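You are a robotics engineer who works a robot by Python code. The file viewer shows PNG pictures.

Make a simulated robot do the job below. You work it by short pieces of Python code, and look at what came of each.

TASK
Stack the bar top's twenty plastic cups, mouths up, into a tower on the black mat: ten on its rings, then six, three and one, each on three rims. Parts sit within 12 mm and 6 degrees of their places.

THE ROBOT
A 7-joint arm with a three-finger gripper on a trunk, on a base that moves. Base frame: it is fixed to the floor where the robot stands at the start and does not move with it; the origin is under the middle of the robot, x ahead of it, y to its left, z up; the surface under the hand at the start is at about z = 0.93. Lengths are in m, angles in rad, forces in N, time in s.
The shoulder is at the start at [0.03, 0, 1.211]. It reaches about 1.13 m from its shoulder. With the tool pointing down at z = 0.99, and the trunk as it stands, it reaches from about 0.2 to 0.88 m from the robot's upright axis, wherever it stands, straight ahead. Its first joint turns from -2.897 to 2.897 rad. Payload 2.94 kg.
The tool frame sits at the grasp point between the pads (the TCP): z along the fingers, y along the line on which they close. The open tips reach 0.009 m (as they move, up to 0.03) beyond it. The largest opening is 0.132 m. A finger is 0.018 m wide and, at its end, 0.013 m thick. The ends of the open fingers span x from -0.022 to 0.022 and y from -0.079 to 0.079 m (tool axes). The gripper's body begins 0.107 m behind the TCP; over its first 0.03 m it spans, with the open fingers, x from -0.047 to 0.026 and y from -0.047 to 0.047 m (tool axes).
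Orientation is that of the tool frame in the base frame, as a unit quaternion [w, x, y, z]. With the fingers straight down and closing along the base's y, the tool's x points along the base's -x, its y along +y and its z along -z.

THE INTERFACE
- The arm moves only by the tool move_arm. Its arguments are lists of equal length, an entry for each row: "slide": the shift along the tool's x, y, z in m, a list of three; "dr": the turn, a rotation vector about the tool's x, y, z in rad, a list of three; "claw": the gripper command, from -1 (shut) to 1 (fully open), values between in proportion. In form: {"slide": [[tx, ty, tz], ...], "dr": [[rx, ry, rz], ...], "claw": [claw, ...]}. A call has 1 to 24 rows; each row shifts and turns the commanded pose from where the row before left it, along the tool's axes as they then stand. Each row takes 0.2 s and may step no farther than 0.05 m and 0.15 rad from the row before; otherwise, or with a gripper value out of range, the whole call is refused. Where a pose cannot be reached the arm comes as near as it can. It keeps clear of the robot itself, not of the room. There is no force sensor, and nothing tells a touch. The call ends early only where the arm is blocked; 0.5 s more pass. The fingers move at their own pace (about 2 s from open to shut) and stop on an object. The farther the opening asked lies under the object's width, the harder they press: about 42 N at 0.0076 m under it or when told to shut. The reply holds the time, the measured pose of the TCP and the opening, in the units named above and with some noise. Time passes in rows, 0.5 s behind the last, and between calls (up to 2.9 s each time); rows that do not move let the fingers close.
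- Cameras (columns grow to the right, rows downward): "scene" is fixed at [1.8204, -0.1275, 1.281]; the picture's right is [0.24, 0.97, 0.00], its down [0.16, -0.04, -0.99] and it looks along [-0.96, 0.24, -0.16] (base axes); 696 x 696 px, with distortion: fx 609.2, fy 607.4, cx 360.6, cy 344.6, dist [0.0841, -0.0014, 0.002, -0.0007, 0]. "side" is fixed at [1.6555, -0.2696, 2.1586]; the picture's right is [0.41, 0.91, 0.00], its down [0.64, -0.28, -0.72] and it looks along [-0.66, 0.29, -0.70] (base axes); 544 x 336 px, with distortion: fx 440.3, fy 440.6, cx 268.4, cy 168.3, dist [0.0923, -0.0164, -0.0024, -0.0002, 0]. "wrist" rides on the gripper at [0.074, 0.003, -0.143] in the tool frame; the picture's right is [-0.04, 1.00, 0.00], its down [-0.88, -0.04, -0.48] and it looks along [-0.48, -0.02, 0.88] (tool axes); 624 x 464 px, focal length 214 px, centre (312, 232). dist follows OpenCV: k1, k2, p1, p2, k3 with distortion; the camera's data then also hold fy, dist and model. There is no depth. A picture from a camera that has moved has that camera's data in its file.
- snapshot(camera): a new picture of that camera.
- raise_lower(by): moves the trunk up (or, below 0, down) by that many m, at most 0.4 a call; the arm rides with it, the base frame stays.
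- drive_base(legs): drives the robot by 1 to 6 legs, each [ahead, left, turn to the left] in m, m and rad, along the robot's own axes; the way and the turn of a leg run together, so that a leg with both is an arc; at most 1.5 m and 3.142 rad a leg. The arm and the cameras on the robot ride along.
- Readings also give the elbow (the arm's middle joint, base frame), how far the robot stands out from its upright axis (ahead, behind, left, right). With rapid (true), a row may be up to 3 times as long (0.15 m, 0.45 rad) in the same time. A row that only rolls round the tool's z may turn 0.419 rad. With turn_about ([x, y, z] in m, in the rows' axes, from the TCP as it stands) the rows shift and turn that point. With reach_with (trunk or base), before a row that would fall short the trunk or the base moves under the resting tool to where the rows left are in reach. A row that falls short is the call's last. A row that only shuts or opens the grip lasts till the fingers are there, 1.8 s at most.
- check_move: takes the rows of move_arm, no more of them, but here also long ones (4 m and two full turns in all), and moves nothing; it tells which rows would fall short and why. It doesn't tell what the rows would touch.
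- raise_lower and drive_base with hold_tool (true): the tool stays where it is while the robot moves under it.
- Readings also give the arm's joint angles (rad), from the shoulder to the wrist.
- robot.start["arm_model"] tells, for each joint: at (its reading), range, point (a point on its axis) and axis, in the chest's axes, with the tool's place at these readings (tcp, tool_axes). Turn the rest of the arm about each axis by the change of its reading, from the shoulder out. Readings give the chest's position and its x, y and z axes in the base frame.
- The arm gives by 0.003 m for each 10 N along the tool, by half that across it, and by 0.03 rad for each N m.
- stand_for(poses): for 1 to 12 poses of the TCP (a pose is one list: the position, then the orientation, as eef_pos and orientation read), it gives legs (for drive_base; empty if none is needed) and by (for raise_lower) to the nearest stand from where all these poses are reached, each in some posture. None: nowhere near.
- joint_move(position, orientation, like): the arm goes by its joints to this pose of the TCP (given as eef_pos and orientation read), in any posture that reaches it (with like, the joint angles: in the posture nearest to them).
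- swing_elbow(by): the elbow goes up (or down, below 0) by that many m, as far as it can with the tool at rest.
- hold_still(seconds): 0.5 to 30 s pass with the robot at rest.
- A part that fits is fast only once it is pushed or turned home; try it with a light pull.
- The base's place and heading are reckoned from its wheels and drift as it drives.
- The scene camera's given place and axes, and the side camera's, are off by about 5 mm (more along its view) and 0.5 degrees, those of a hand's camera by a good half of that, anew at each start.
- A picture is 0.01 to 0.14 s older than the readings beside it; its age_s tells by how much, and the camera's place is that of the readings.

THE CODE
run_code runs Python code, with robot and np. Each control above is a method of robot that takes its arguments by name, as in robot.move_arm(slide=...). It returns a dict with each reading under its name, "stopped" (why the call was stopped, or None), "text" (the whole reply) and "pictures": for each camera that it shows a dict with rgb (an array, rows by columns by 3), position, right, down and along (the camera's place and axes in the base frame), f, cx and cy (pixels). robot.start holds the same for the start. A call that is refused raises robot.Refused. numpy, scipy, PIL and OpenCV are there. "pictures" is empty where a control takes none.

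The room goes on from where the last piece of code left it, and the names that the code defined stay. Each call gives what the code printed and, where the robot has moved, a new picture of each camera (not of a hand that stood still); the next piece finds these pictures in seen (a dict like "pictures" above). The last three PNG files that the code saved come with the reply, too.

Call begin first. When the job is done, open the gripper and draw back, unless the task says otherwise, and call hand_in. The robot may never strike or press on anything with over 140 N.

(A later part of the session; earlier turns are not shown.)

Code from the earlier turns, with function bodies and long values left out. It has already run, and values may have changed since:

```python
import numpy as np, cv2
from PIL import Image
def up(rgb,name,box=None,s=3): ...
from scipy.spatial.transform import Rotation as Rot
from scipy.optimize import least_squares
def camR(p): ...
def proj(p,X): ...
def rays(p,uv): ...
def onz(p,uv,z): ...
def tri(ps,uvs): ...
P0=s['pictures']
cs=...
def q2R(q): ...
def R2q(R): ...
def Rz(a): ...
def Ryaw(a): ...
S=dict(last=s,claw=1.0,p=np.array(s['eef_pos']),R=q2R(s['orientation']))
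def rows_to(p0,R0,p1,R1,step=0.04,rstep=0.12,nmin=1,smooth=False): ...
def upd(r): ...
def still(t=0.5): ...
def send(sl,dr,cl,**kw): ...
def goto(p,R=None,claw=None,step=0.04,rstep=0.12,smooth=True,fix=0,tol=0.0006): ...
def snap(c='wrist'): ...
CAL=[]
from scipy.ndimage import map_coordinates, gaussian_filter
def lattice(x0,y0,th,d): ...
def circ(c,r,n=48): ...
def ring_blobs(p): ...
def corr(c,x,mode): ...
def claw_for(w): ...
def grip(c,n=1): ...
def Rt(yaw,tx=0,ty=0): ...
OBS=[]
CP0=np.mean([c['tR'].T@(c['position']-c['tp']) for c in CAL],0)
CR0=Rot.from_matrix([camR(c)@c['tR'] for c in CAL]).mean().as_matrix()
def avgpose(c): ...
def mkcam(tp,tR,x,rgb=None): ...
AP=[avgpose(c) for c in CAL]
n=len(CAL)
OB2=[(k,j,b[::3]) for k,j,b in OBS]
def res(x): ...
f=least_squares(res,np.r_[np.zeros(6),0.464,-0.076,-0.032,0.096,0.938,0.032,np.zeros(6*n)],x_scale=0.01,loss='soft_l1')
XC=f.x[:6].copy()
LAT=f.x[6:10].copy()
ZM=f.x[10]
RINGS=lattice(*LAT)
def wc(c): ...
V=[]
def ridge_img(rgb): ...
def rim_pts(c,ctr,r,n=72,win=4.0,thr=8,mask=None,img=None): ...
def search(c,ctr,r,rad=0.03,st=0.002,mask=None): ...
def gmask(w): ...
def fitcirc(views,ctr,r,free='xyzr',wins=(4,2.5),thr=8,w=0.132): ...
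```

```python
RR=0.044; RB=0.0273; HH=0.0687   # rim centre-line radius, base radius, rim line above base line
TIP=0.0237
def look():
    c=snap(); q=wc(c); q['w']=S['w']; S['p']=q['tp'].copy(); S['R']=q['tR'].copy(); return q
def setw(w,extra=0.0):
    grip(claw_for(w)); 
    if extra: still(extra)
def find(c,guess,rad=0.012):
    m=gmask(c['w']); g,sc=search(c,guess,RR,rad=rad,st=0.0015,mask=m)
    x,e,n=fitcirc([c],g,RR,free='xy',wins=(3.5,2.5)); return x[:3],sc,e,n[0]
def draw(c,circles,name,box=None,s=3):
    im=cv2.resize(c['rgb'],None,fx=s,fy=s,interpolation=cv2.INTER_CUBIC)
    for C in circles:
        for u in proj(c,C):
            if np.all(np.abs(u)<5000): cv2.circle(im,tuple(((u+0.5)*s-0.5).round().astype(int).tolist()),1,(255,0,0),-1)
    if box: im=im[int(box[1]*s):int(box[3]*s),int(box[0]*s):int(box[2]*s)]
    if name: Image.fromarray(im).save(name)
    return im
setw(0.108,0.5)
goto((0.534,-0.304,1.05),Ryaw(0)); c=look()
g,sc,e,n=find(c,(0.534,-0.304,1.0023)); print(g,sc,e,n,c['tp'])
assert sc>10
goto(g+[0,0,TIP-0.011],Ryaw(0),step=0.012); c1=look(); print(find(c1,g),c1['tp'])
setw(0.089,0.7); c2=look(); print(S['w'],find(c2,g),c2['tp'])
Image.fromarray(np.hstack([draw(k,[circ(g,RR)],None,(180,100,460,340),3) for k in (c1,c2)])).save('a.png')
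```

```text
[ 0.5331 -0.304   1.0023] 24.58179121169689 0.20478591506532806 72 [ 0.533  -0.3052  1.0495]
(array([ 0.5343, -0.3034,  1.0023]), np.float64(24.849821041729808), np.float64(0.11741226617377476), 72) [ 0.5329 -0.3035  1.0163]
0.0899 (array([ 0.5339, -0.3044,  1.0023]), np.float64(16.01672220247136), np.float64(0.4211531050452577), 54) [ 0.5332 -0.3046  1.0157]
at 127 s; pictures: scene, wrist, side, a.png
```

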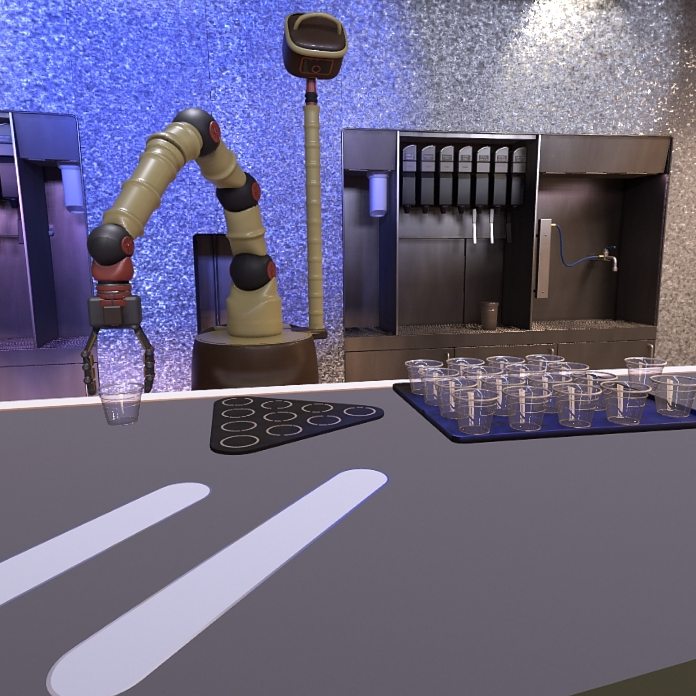

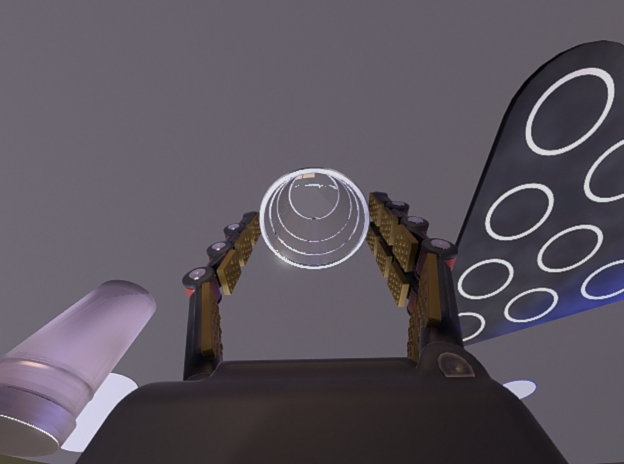

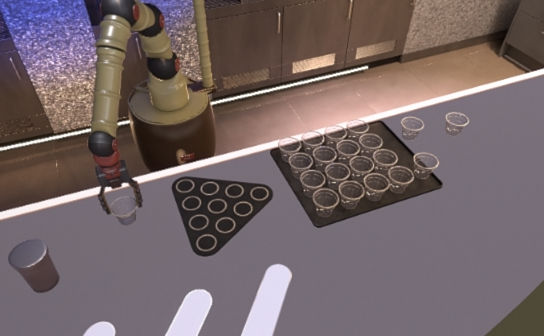

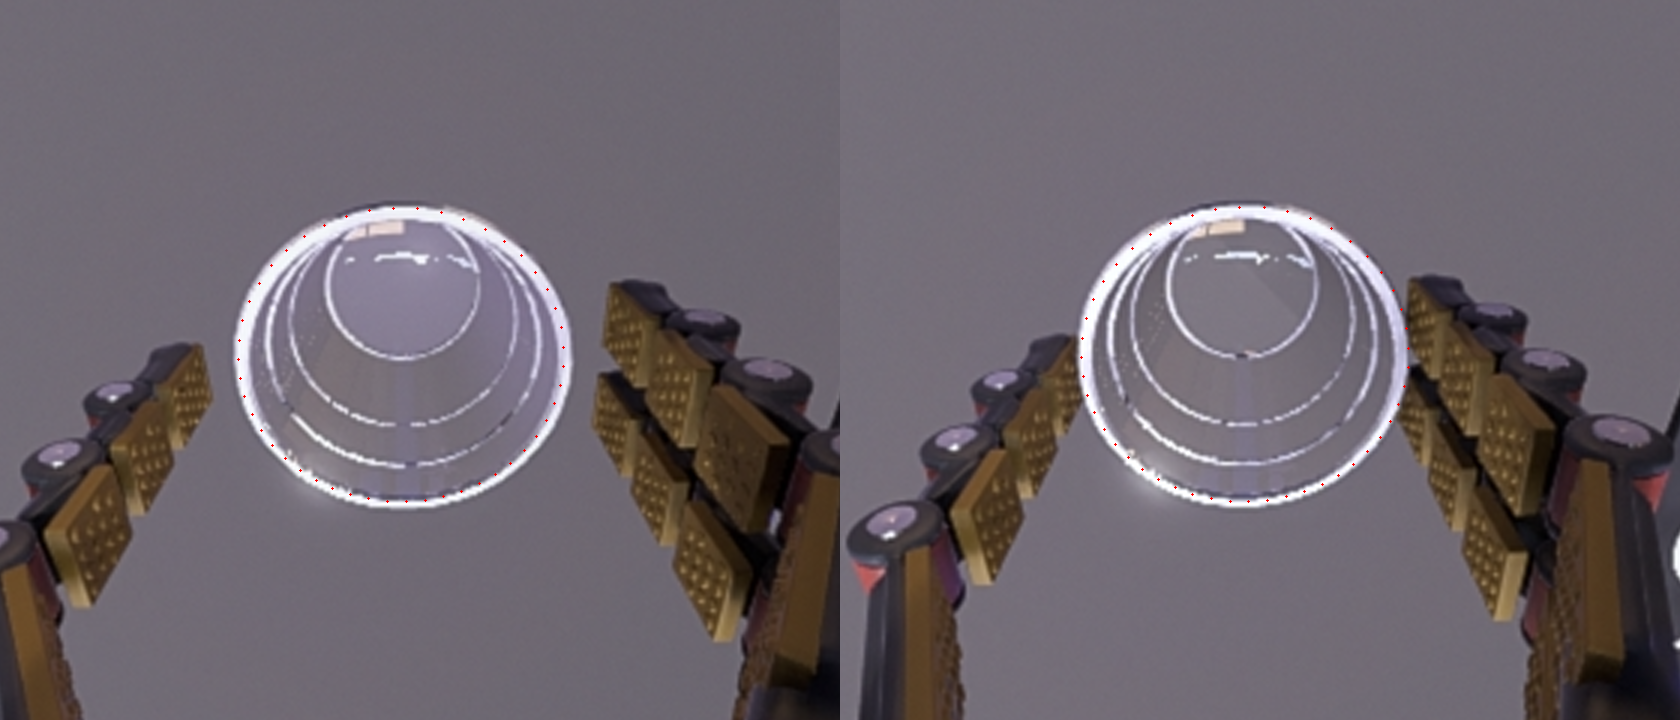

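```python
def inhand(c,x0=None,show=None):
    """fit rim + base circles of the held cup in the tool frame: rim centre (x,y,z) and tilt (about x, y)"""
    t=mkcam(np.zeros(3),np.eye(3),XC,c['rgb']); m=gmask(c['w'])
    g=t['ri']=ridge_img(c['rgb'])
    x=np.array([0,0,0.013,0,0.]) if x0 is None else np.array(x0,float)
    def frame(x):
        R=Rot.from_rotvec([x[3],x[4],0]).as_matrix(); q=dict(t); q['position']=R.T@(t['position']-x[:3]); q['right'],q['down'],q['along']=camR(t)@R; return q
    if x0 is None:
        best=max((search(t,(0,0,z),RR,rad=0.009,st=0.001,mask=m) for z in (0.007,0.01,0.013,0.016,0.019)),key=lambda a:a[1]); x[:3]=best[0]
    for win in (3.5,2.5,2):
        q=frame(x); pr=rim_pts(q,(0,0,0),RR,win=max(win,2.5),mask=m); pb=rim_pts(q,(0,0,HH),RB,n=48,win=win,thr=5,mask=m)
        if len(pb): pb=pb[onz(q,pb,HH)[:,0]<0.016]
        def res(x):
            q=frame(x)
            o=[(np.linalg.norm(onz(q,pr,0)[:,:2],axis=1)-RR)*1000,x[3:]*10]
            if len(pb): o.append((np.linalg.norm(onz(q,pb,HH)[:,:2],axis=1)-RB)*1000)
            return np.concatenate(o)
        f=least_squares(res,x,x_scale=[.001,.001,.001,.01,.01],loss='cauchy',f_scale=0.5); x=f.x
    if show: draw(frame(x),[circ((0,0,0),RR),circ((0,0,HH),RB,24)],show,(230,130,400,300),5)
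    return x,np.median(np.abs(f.fun)),len(pr),len(pb)
print(inhand(c1),inhand(c2))
goto(S['p']+[0,0,0.03],Ryaw(0),step=0.01); c3=look(); print(S['w'],inhand(c3,show='a.png'),c3['tp'])
f=snap('scene'); u=proj(f,S['p'])[0].astype(int); up(f['rgb'],'b.png',(u[0]-60,u[1]-50,u[0]+60,u[1]+70),8)
```

```text
(array([-0.0012,  0.0001,  0.0135, -0.0048,  0.0046]), np.float64(0.10225064926814784), 72, 31) (array([-0.0014, -0.0001,  0.015 , -0.0026,  0.0047]), np.float64(0.24019773178752396), 55, 31)
0.0899 (array([-0.0015, -0.0001,  0.0151, -0.0038,  0.0053]), np.float64(0.2606598346620633), 55, 31) [ 0.5327 -0.3058  1.0455]
at 129 s; pictures: scene, wrist, side, a.png, b.png
```

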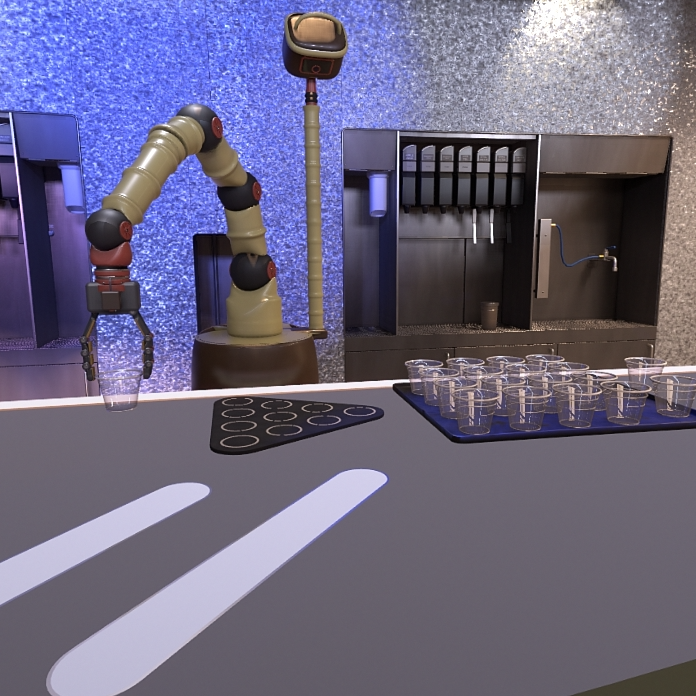

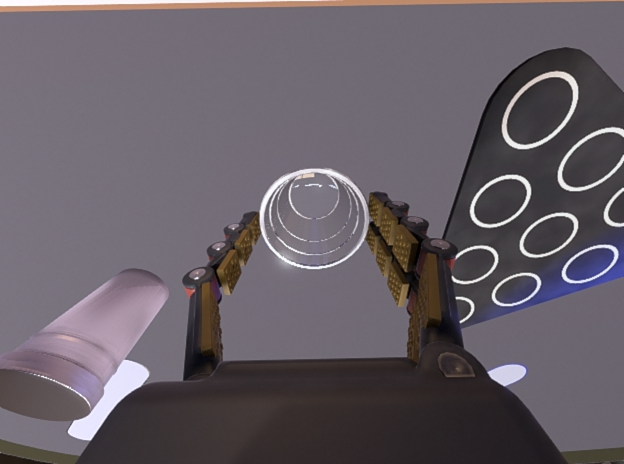

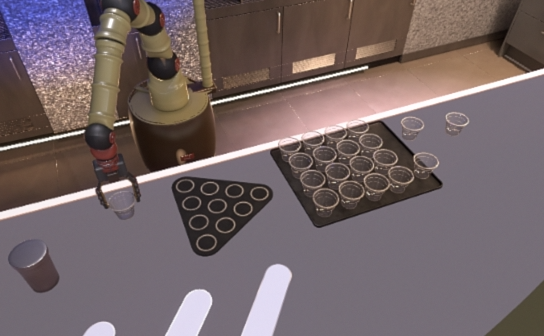

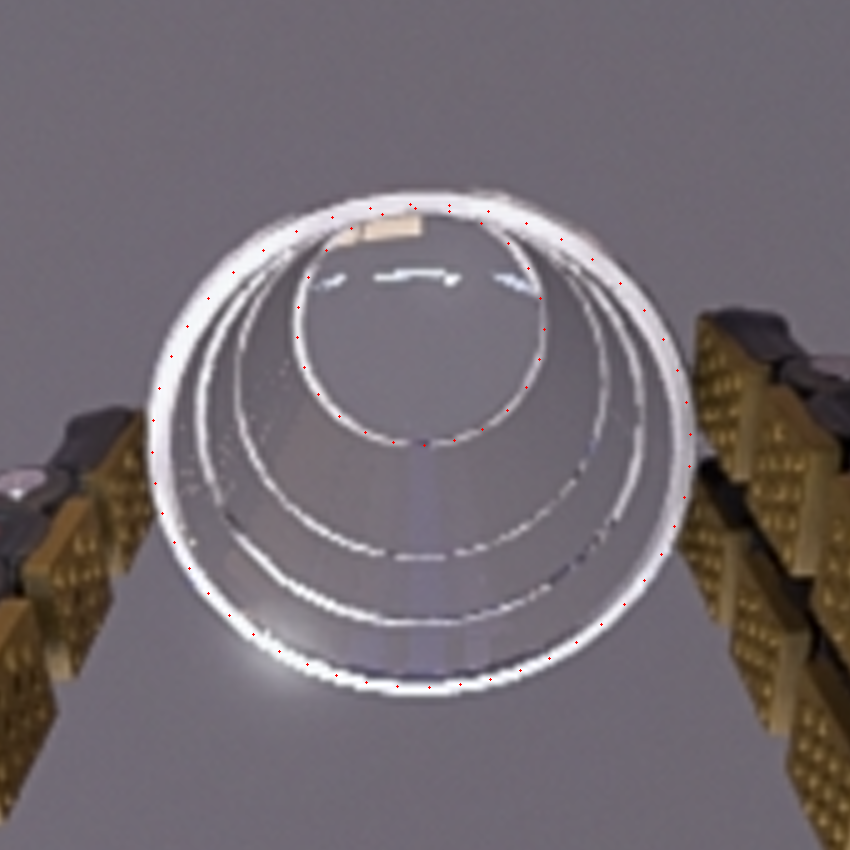

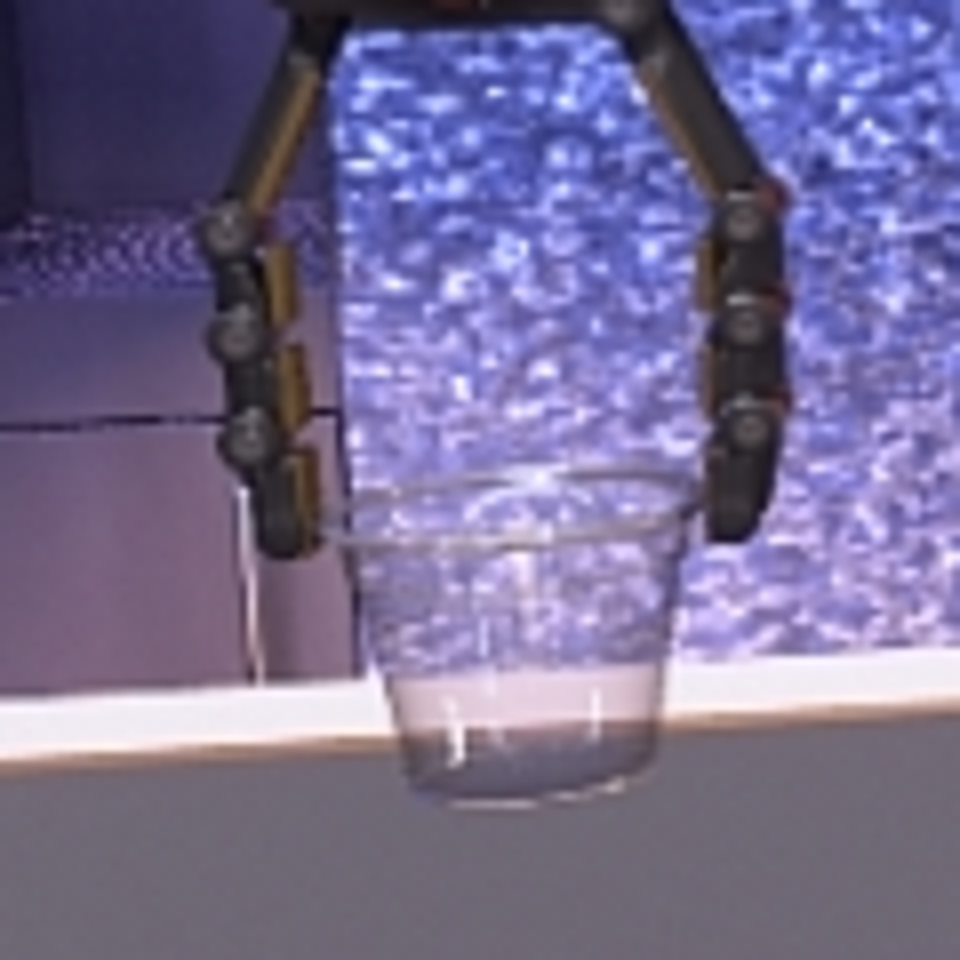

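```python
RG=0.0318
def shifted(c,t):
    q=dict(c); q['position']=c['position']+t; q['tp']=c['tp']+t; return q
def heldmask(x):
    t=mkcam(np.zeros(3),np.eye(3),XC); m=np.zeros((464,624),np.uint8)
    cv2.fillConvexPoly(m,cv2.convexHull(proj(t,np.r_[circ(x[:3],0.049),circ(x[:3]+[0,0,HH],0.031)]).astype(np.int32)),1); return m>0
def register(c,marks,mask=None,wins=(3.5,2.5),sig=0.0008):
    """translation of this view's pose that best fits known circles"""
    m=gmask(c['w']); m=m if mask is None else m|mask
    if 'ri' not in c: c['ri']=ridge_img(c['rgb'])
    t=np.zeros(3)
    for win in wins:
        q=shifted(c,t); P=[(k,r,rim_pts(q,k,r,n=48,win=win,mask=m)) for k,r in marks if (np.array(k)-q['position'])@q['along']>0.08 and np.linalg.norm(np.array(k[:2])-q['tp'][:2])<0.26]
        P=[a for a in P if len(a[2])>14]
        if not P: return t,0,0
        def res(t):
            q=shifted(c,t); return np.concatenate([(np.linalg.norm(onz(q,p,k[2])[:,:2]-k[:2],axis=1)-r)/0.001*0.4 for k,r,p in P]+[t/sig*0.5])
        f=least_squares(res,t,x_scale=0.001,loss='cauchy',f_scale=0.4); t=f.x
    return t,len(P),np.median(np.abs(f.fun))/0.4
def targets(R):
    c=R.mean(0); return c+(R-c)*(0.097/0.0957)
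TG=targets(RINGS)
h,_,_,_=inhand(c3)
ZR1=1.009
tgt=np.r_[TG[3],ZR1]
goto((0.56,-0.28,1.08),Ryaw(0),step=0.025)
goto(tgt+[0,0,0.045]-Ryaw(0)@h[:3],Ryaw(0),step=0.03); c=look(); h,e,a,b=inhand(c); print(h,e,a,b)
marks=[(np.r_[k,ZM],RG) for k in RINGS]
t,n,e=register(c,marks,heldmask(h)); print(t,n,e); S['p']=S['p']+t
goto(tgt+[0,0,0.003]-Ryaw(0)@h[:3],Ryaw(0),step=0.012); c=look(); h,e,a,b=inhand(c); t,n,e=register(c,marks,heldmask(h)); S['p']=S['p']+t
print(h,t,n,e,'rim err',S['p']+S['R']@h[:3]-tgt, Rot.from_matrix(Ryaw(0).T@S['R']).as_rotvec())
f=snap('scene'); u=proj(f,S['p'])[0].astype(int); up(f['rgb'],'b.png',(u[0]-60,u[1]-50,u[0]+60,u[1]+70),8)
```

```text
[-0.001   0.0001  0.0145 -0.0003  0.0074] 0.2645623627639971 54 30
[ 0.0001  0.0001 -0.001 ] 4 0.06942840397398953
[-0.0014 -0.0001  0.0159 -0.0007 -0.023 ] [-0.0005 -0.     -0.0007] 4 0.08918833138799043 rim err [ 0.0001 -0.0009  0.001 ] [-0.0076  0.0014 -0.0047]
at 136 s; pictures: scene, wrist, side, b.png
```

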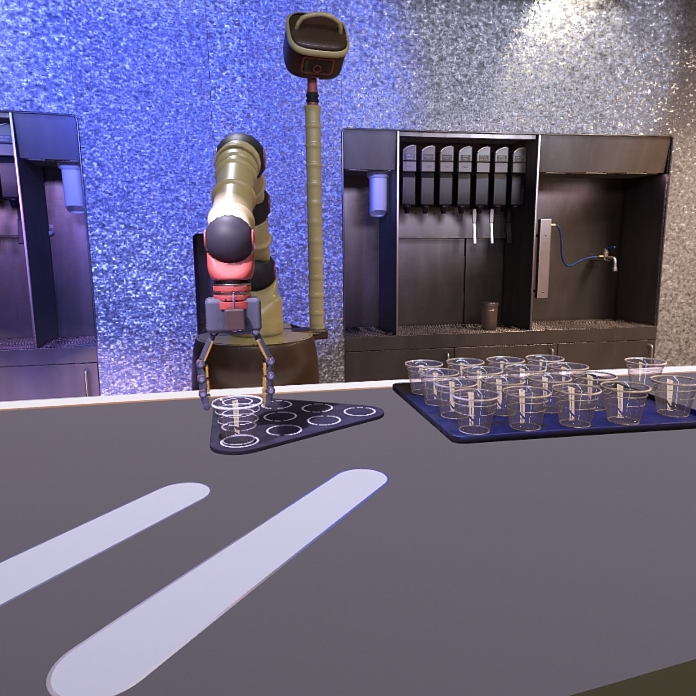

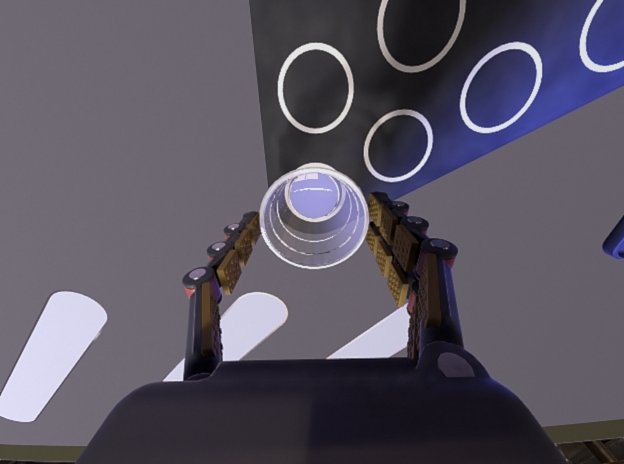

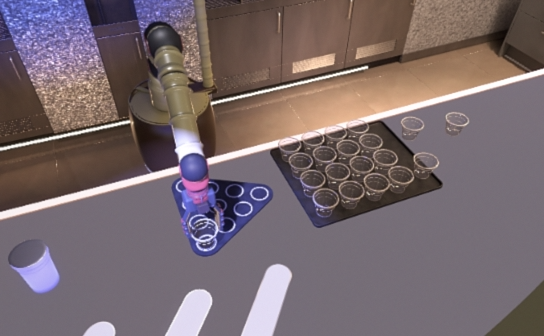

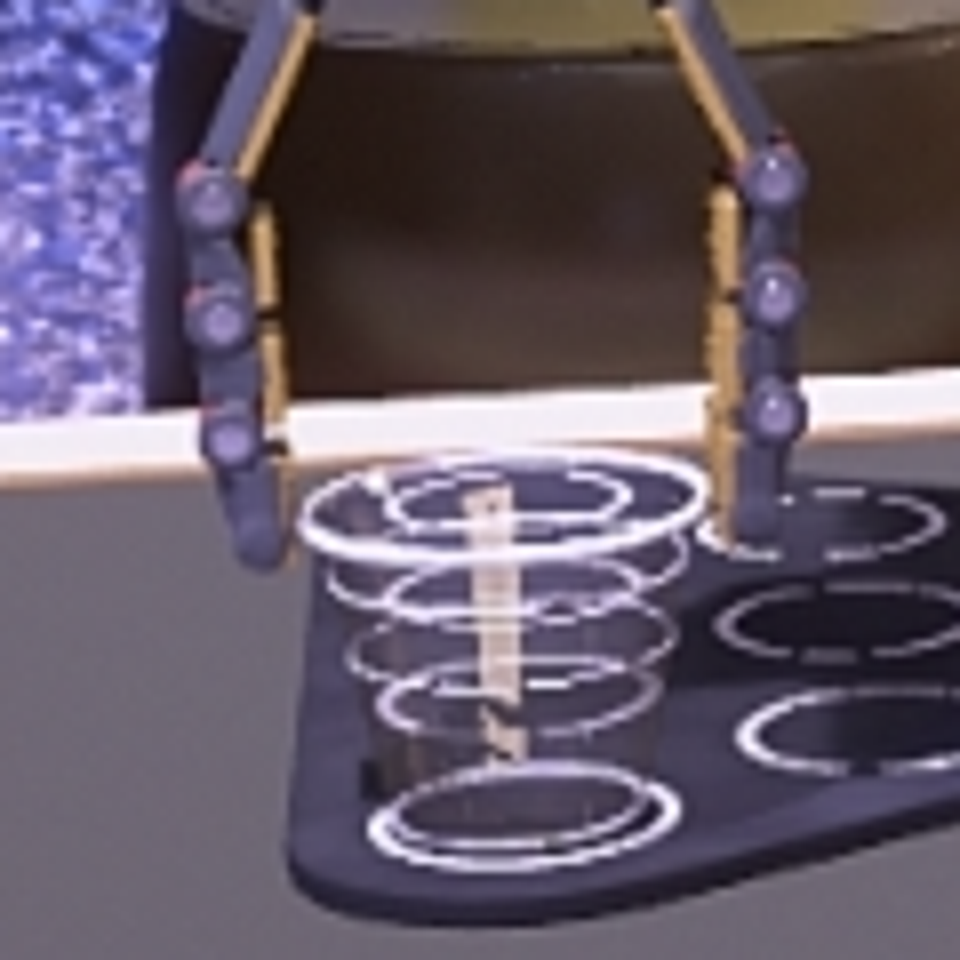

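```python
goto(S['p']+[0,0.0005,-0.002],Ryaw(0)); ca=look(); ta=register(ca,marks,heldmask(h))[0]
setw(0.104,0.6); cb=look(); tb=register(cb,marks,heldmask(h))[0]
print(ca['tp']+ta,cb['tp']+tb); print(inhand(ca),inhand(cb))
goto(S['p']+[0,0,0.05],Ryaw(0),step=0.015); W=[look()]
for d in [(-0.06,0,0),(0.03,0.07,0),(0,-0.07,0)]:
    goto(np.array([0.75,-0.085,1.08])+d,Ryaw(0)); W.append(look())
W=[shifted(c,register(c,marks[:3]+marks[4:])[0]) for c in W]
print(fitcirc(W,tgt,RR,free='xyz'),fitcirc(W,tgt,RR),tgt)
Image.fromarray(np.hstack([draw(k,[],None,(240,140,390,290),5) for k in (ca,cb)])).save('a.png')
```

```text
[ 0.7512 -0.0858  1.0244] [ 0.7516 -0.0856  1.0244]
(array([-0.0014, -0.0001,  0.016 , -0.0003, -0.0272]), np.float64(0.20904827609727686), 54, 22) (array([-0.002 , -0.0003,  0.0159, -0.0017, -0.0142]), np.float64(0.19685304179008212), 72, 31)
(array([ 0.7531, -0.086 ,  1.0094,  0.044 ]), np.float64(0.2948925954964765), [72, 72, 61, 53]) (array([ 0.7527, -0.086 ,  1.0103,  0.0436]), np.float64(0.19698482931716083), [72, 72, 61, 54]) [ 0.7526 -0.0855  1.009 ]
at 146 s; pictures: scene, wrist, side, a.png
```

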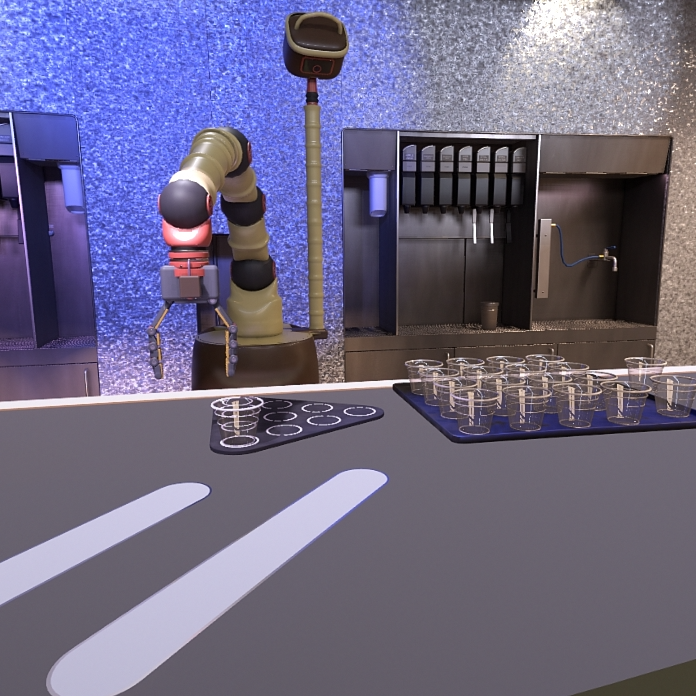

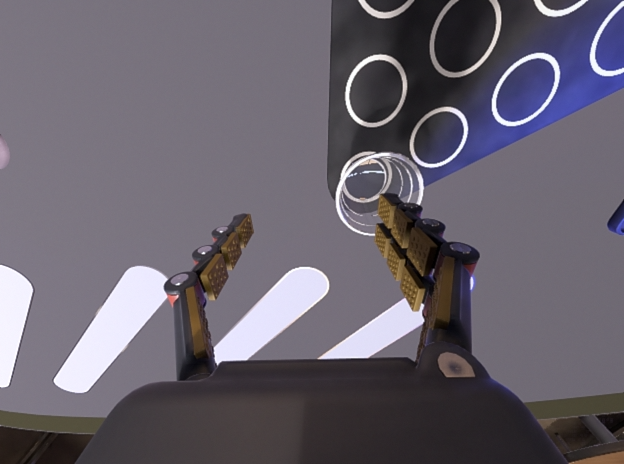

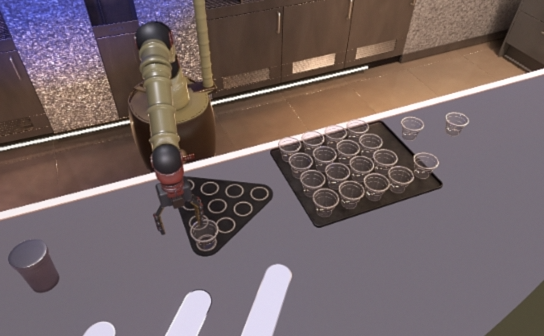

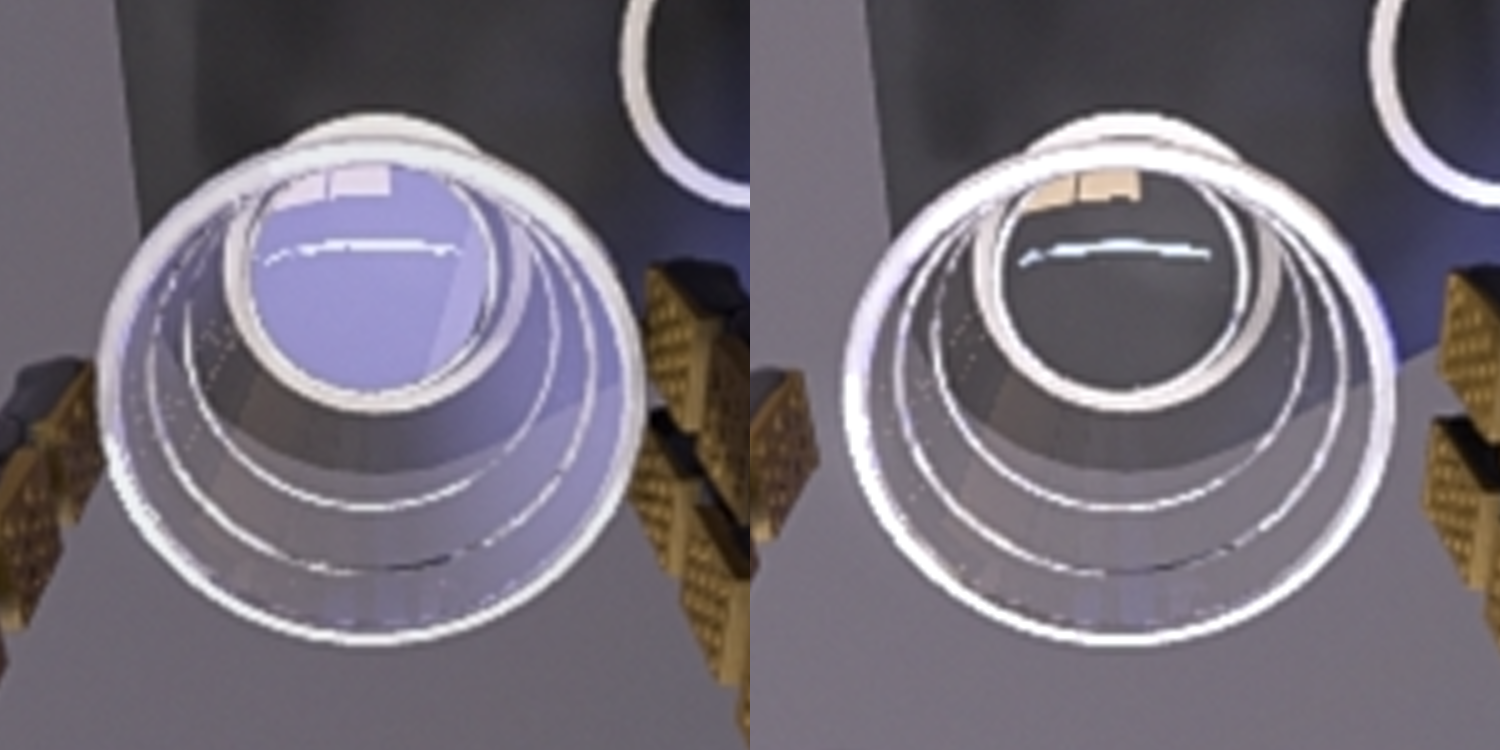

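```python
PL={3:np.array([0.7529,-0.086,1.0094])}
ZR1=1.0094
goto((0.70,-0.1,1.16),Ryaw(0)); goto((0.58,-0.05,1.20),Ryaw(0))
print(robot.stand_for(poses=[list(p)+[0,0,1,0] for p in [(0.704,-0.055,1.12),(0.617,1.06,1.02),(0.77,0.78,1.02),(0.48,0.45,1.02)]])['text'])
r=upd(robot.drive_base(legs=[[0.03,0.44,0]])); print(r['text'])
```

```text
legs: [[0.075, 0.45, 0.0]]
by: 0.1
t: 153.3
eef_pos: [0.6111, 0.3897, 1.2004]
orientation: [-0.002, 0.001, 1.0, -0.002]
grip_width: 0.1036
joint angles: [0.093, 0.08, 0.398, 1.552, -0.003, 1.11, -0.091]
elbow: [0.2203, 0.4259, 1.6171]
trunk travel left (down, up): [-0.279, 0.261]
robot x, y, heading: [0.0326, 0.4417, -0.003]
stands out: [0.63, 0.274, 0.277, 0.27]
chest position: [0.0384, 0.4412, 1.214]
chest axes: [[1.0, -0.002, -0.0041], [0.002, 1.0, -0.001], [0.0041, 0.001, 1.0]]
at 153 s; pictures: scene, wrist, side
```

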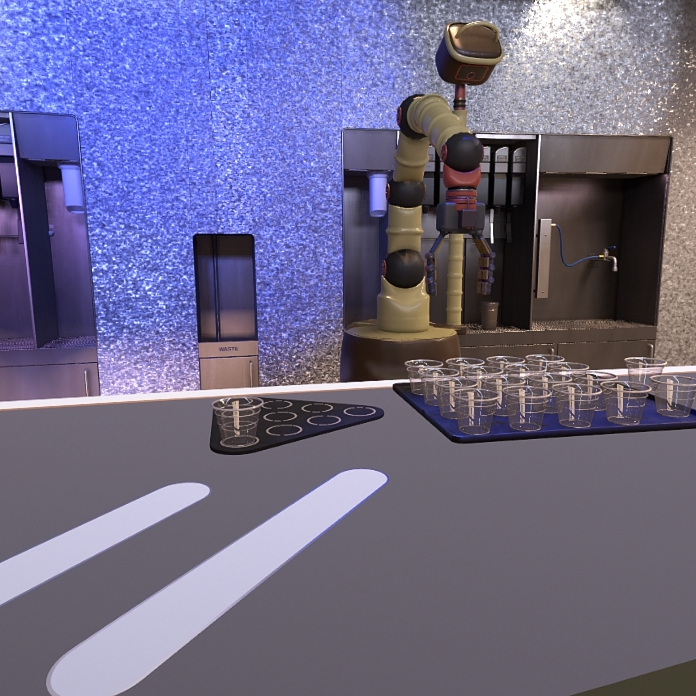

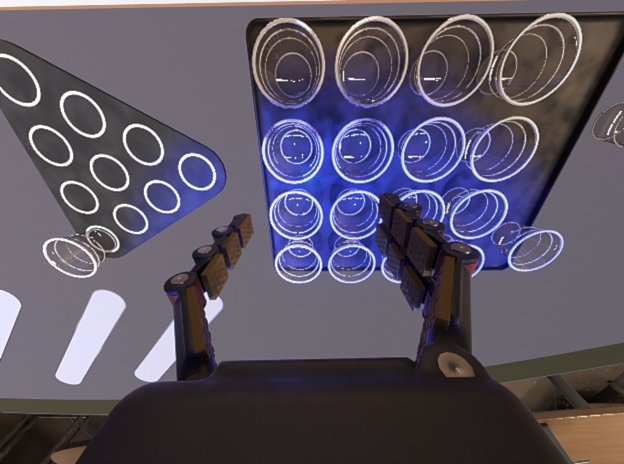

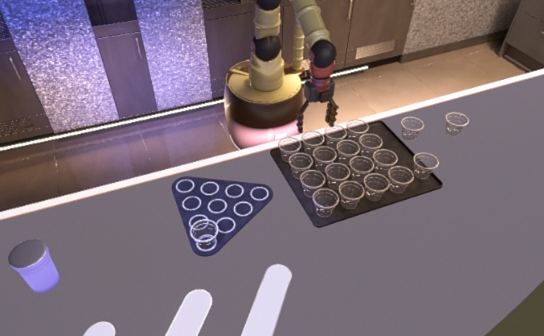

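```python
def check(p,R):
    sl,dr=rows_to(S['p'],S['R'],np.array(p,float),R,step=0.2,rstep=0.6)
    return robot.check_move(slide=sl,dr=dr,claw=[S['claw']]*len(sl))['text']
for p in [(0.704,-0.055,1.10),(0.704,-0.055,1.16),(0.66,-0.08,1.02),(0.66,-0.025,1.24),(0.61,0.003,1.33),(0.617,1.06,1.015),(0.617,1.06,1.09),(0.77,0.78,1.02),(0.77,0.78,1.09)]:
    print(p,check(p,Ryaw(0)))
```

```text
(0.704, -0.055, 1.1) every row is in reach
(0.704, -0.055, 1.16) every row is in reach
(0.66, -0.08, 1.02) every row is in reach
(0.66, -0.025, 1.24) every row is in reach
(0.61, 0.003, 1.33) every row is in reach
(0.617, 1.06, 1.015) every row is in reach
(0.617, 1.06, 1.09) every row is in reach
(0.77, 0.78, 1.02) every row is in reach
(0.77, 0.78, 1.09) every row is in reach
at 153 s; pictures: scene, wrist, side
```

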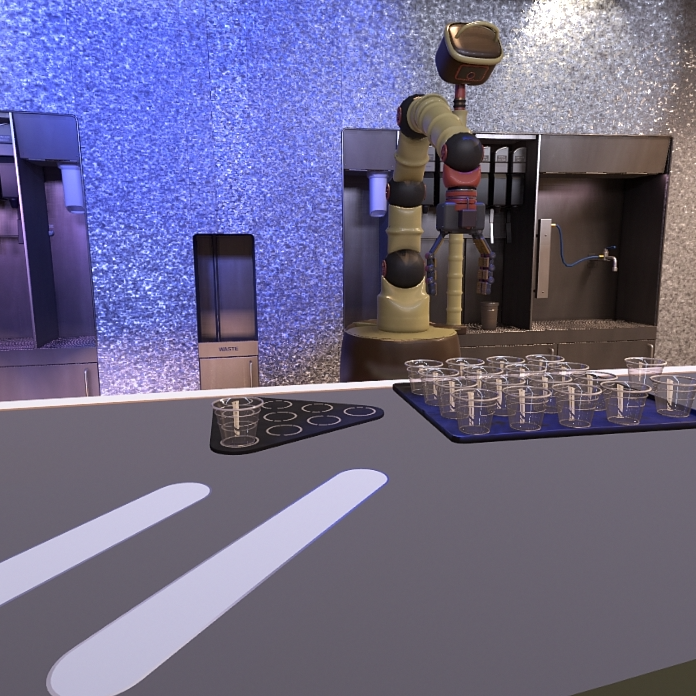

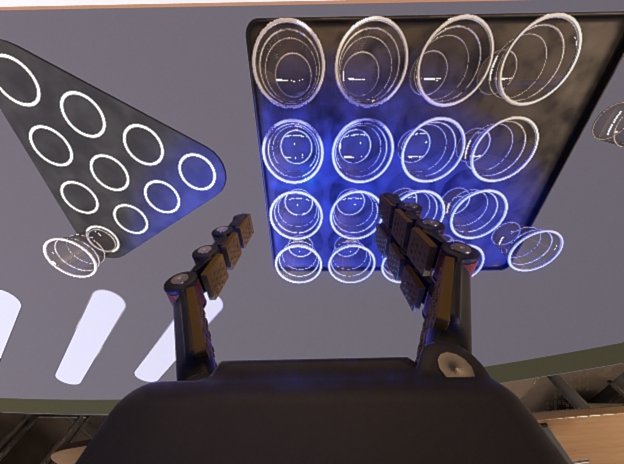

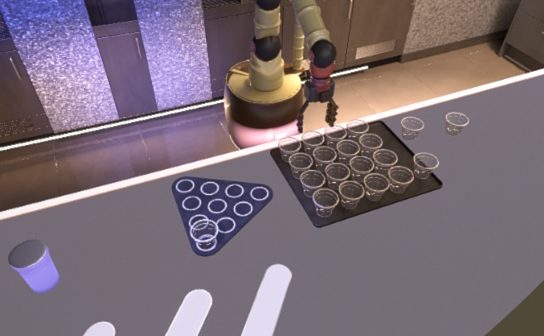

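```python
setw(0.132)
MV=[]
for p,a in [((0.62,0.02,1.15),0),((0.66,0.02,1.10),0),((0.58,0.0,1.10),-45),((0.6,-0.05,1.12),-90),((0.56,0.04,1.10),45),((0.6,0.07,1.12),90)]:
    goto(p,Ryaw(a)); still(); MV.append(look())
def fitlat(views,x0):
    L=lattice(*x0); ob=[]
    for k,c in enumerate(views):
        for b in ring_blobs(c):
            X=onz(c,b,ZM)[:,:2]; m=X.mean(0); j=np.argmin(np.linalg.norm(L-m,axis=1))
            if np.linalg.norm(L[j]-m)<0.025 and abs(np.linalg.norm(X-m,axis=1).mean()-RG)<0.002 and j not in PL: ob.append((k,j,b[::2]))
    def res(x):
        L=lattice(*x[:3],0.0957); return np.concatenate([(np.linalg.norm(onz(views[k],b,x[3])[:,:2]-L[j],axis=1)-RG)*1000 for k,j,b in ob])
    f=least_squares(res,np.r_[x0[:3],ZM],x_scale=0.01,loss='soft_l1'); return f.x,np.std(f.fun),len(ob)
x,e,n=fitlat(MV,LAT); print(x,e,n,LAT,ZM)
LAT=np.r_[x[:3],0.0957]; ZMo=ZM; ZM=x[3]; RINGS=lattice(*LAT); TG=targets(RINGS); print(RINGS)
g=search(MV[0],PL[3],RR,rad=0.02)[0]; print(fitcirc(MV,g,RR,free='xyz'),TG[3])
TV=[]
for p,a in [((0.66,0.40,1.15),0),((0.76,0.45,1.13),0),((0.76,0.62,1.13),0),((0.62,0.6,1.15),0),((0.64,0.85,1.15),0),((0.62,0.95,1.13),30)]:
    goto(p,Ryaw(a)); still(); TV.append(look())
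Image.fromarray(np.vstack([np.hstack([c['rgb'] for c in TV[0:3]]),np.hstack([c['rgb'] for c in TV[3:6]])])).save('a.png')
```

```text
[ 0.4666 -0.0754 -0.0306  0.9398] 0.47529682438286874 51 [ 0.4636 -0.0752 -0.0318  0.0957] 0.939646891389019
[[ 0.4666 -0.0754]
 [ 0.5622 -0.0783]
 [ 0.6579 -0.0813]
 [ 0.7535 -0.0842]
 [ 0.5169  0.006 ]
 [ 0.6126  0.003 ]
 [ 0.7082  0.0001]
 [ 0.5673  0.0874]
 [ 0.6629  0.0844]
 [ 0.6176  0.1687]]
(array([ 0.7551, -0.0859,  1.0109,  0.044 ]), np.float64(0.4113198372699342), [60, 45, 72, 30, 51, 42]) [ 0.7554 -0.0854]
at 192 s; pictures: scene, wrist, side, a.png
```

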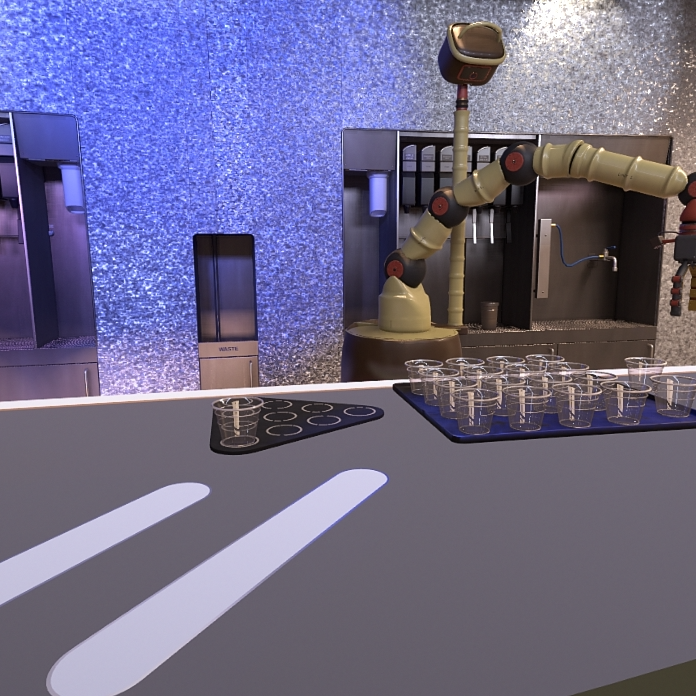

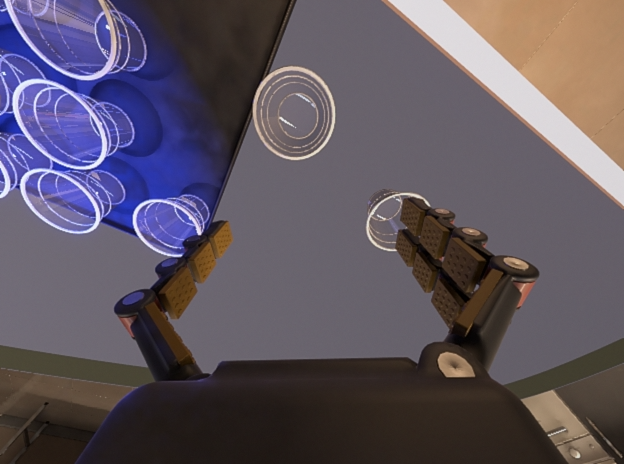

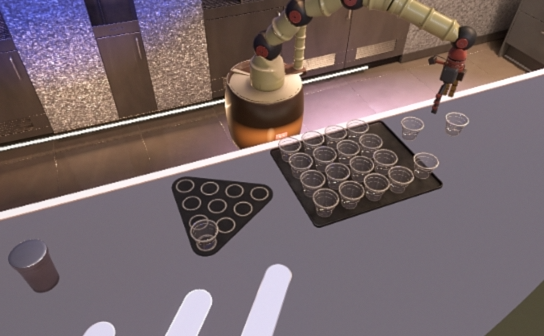

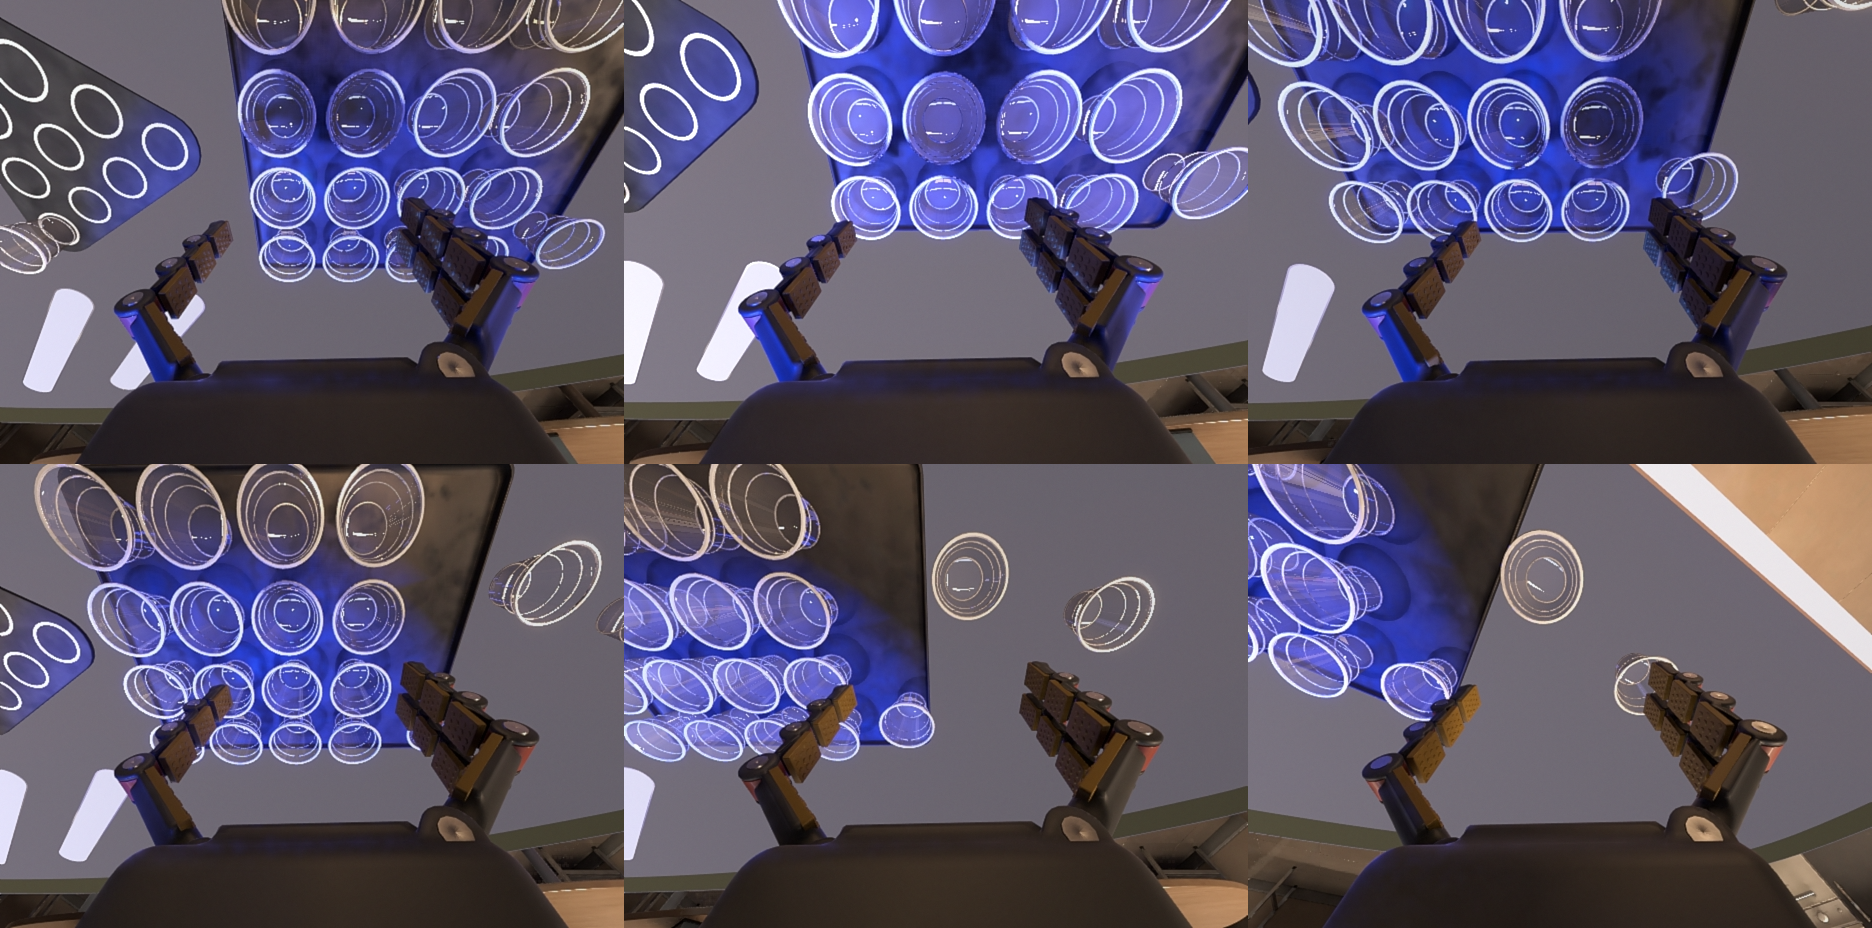

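```python
PL[3]=np.array([0.7551,-0.0859,1.0098])
G0=onz(P0['side'],cs[:19],1.005)
CUPS={}
for i,g in enumerate(G0):
    z=1.008 if i<17 else 1.003
    g=np.r_[g[:2]+[0.006,0.008],z]
    vs=[c for c in TV if 40<proj(c,g)[0][0]<585 and 30<proj(c,g)[0][1]<270 and not gmask(0.132)[int(proj(c,g)[0][1]),int(proj(c,g)[0][0])]]
    b=max((search(c,g,RR,rad=0.02,mask=gmask(0.132)) for c in vs),key=lambda a:a[1])
    x,e,n=fitcirc(vs,b[0],RR,free='xyz',wins=(3,2.5)); CUPS[i]=x[:3]; print(i,x[:3],round(e,2),n)
def clear(ctr,yaw,others,w,off=0.0):
    """least gap between the fingertips (boxes) and other rims; off = cup centre along the tool's x"""
    R=Ryaw(yaw)[:2,:2]; best=[9,9]
    for o in others:
        q=R.T@(np.array(o[:2])-ctr[:2])+[off,0]
        for k,(hx,y0,y1) in enumerate([(0.009,-w/2-0.014,-w/2),(0.022,w/2,w/2+0.014)]):
            d=np.hypot(max(abs(q[0])-hx,0),max(y0-q[1],q[1]-y1,0))-0.046; best[k]=min(best[k],d)
    return min(best)
ORD=[3,2,6,5,1,8,4,7,0,9]
for n,k in enumerate(ORD[1:],1):
    oth=[TG[j] for j in ORD[:n]]; ys=np.arange(-180,180,2); cl=np.array([clear(TG[k],y,oth,0.100) for y in ys])
    pk=[(int(ys[i]),round(cl[i]*1000,1)) for i in range(len(ys)) if cl[i]>=cl[i-1] and cl[i]>cl[(i+1)%len(ys)] and cl[i]>cl.max()-0.003]; print(k,pk)
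```

```text
0 [0.4788 0.3613 1.0053] 0.17 [64]
1 [0.4818 0.4658 1.0062] 0.08 [59]
2 [0.4848 0.5696 1.0061] 0.08 [60]
3 [0.4874 0.6734 1.0059] 0.18 [58, 54]
4 [0.5824 0.3585 1.0059] 0.16 [72, 72]
5 [0.5856 0.4622 1.0054] 0.12 [72, 72]
6 [0.5884 0.5661 1.0058] 0.27 [72, 72, 72]
7 [0.5915 0.6702 1.0058] 0.22 [72, 72, 72]
8 [0.6864 0.355  1.0052] 0.23 [72, 71, 72, 48]
9 [0.6891 0.459  1.0057] 0.29 [72, 65, 72, 72]
10 [0.6924 0.563  1.0057] 0.26 [68, 70, 72, 72]
11 [0.6958 0.6673 1.0052] 0.2 [59, 72, 71, 72, 72]
12 [0.7902 0.352  1.0055] 0.33 [72, 59, 72]
13 [0.7934 0.456  1.0056] 0.21 [72, 67, 44]
14 [0.7962 0.5595 1.0055] 0.18 [46, 72]
15 [0.8004 0.6645 1.005 ] 0.35 [41, 70, 72]
16 [0.7743 0.7964 1.0055] 0.38 [64, 54, 46, 72, 43]
17 [0.5632 0.8945 1.0023] 0.31 [72, 72, 71]
18 [0.6137 1.0823 1.0016] 0.17 [72, 32]
2 [(4, np.float64(49.5)), (172, np.float64(49.9))]
6 [(-84, np.float64(21.7)), (82, np.float64(21.7))]
5 [(-24, np.float64(21.7)), (142, np.float64(21.7))]
1 [(-158, np.float64(21.7)), (36, np.float64(21.7))]
8 [(-84, np.float64(21.7)), (82, np.float64(21.7))]
4 [(-24, np.float64(21.7)), (142, np.float64(21.7))]
7 [(-2, np.float64(-2.0)), (58, np.float64(-2.0))]
0 [(-158, np.float64(21.7)), (36, np.float64(21.7))]
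9 [(-84, np.float64(21.7)), (82, np.float64(21.7))]
at 192 s; pictures: none, as the robot has not moved
```

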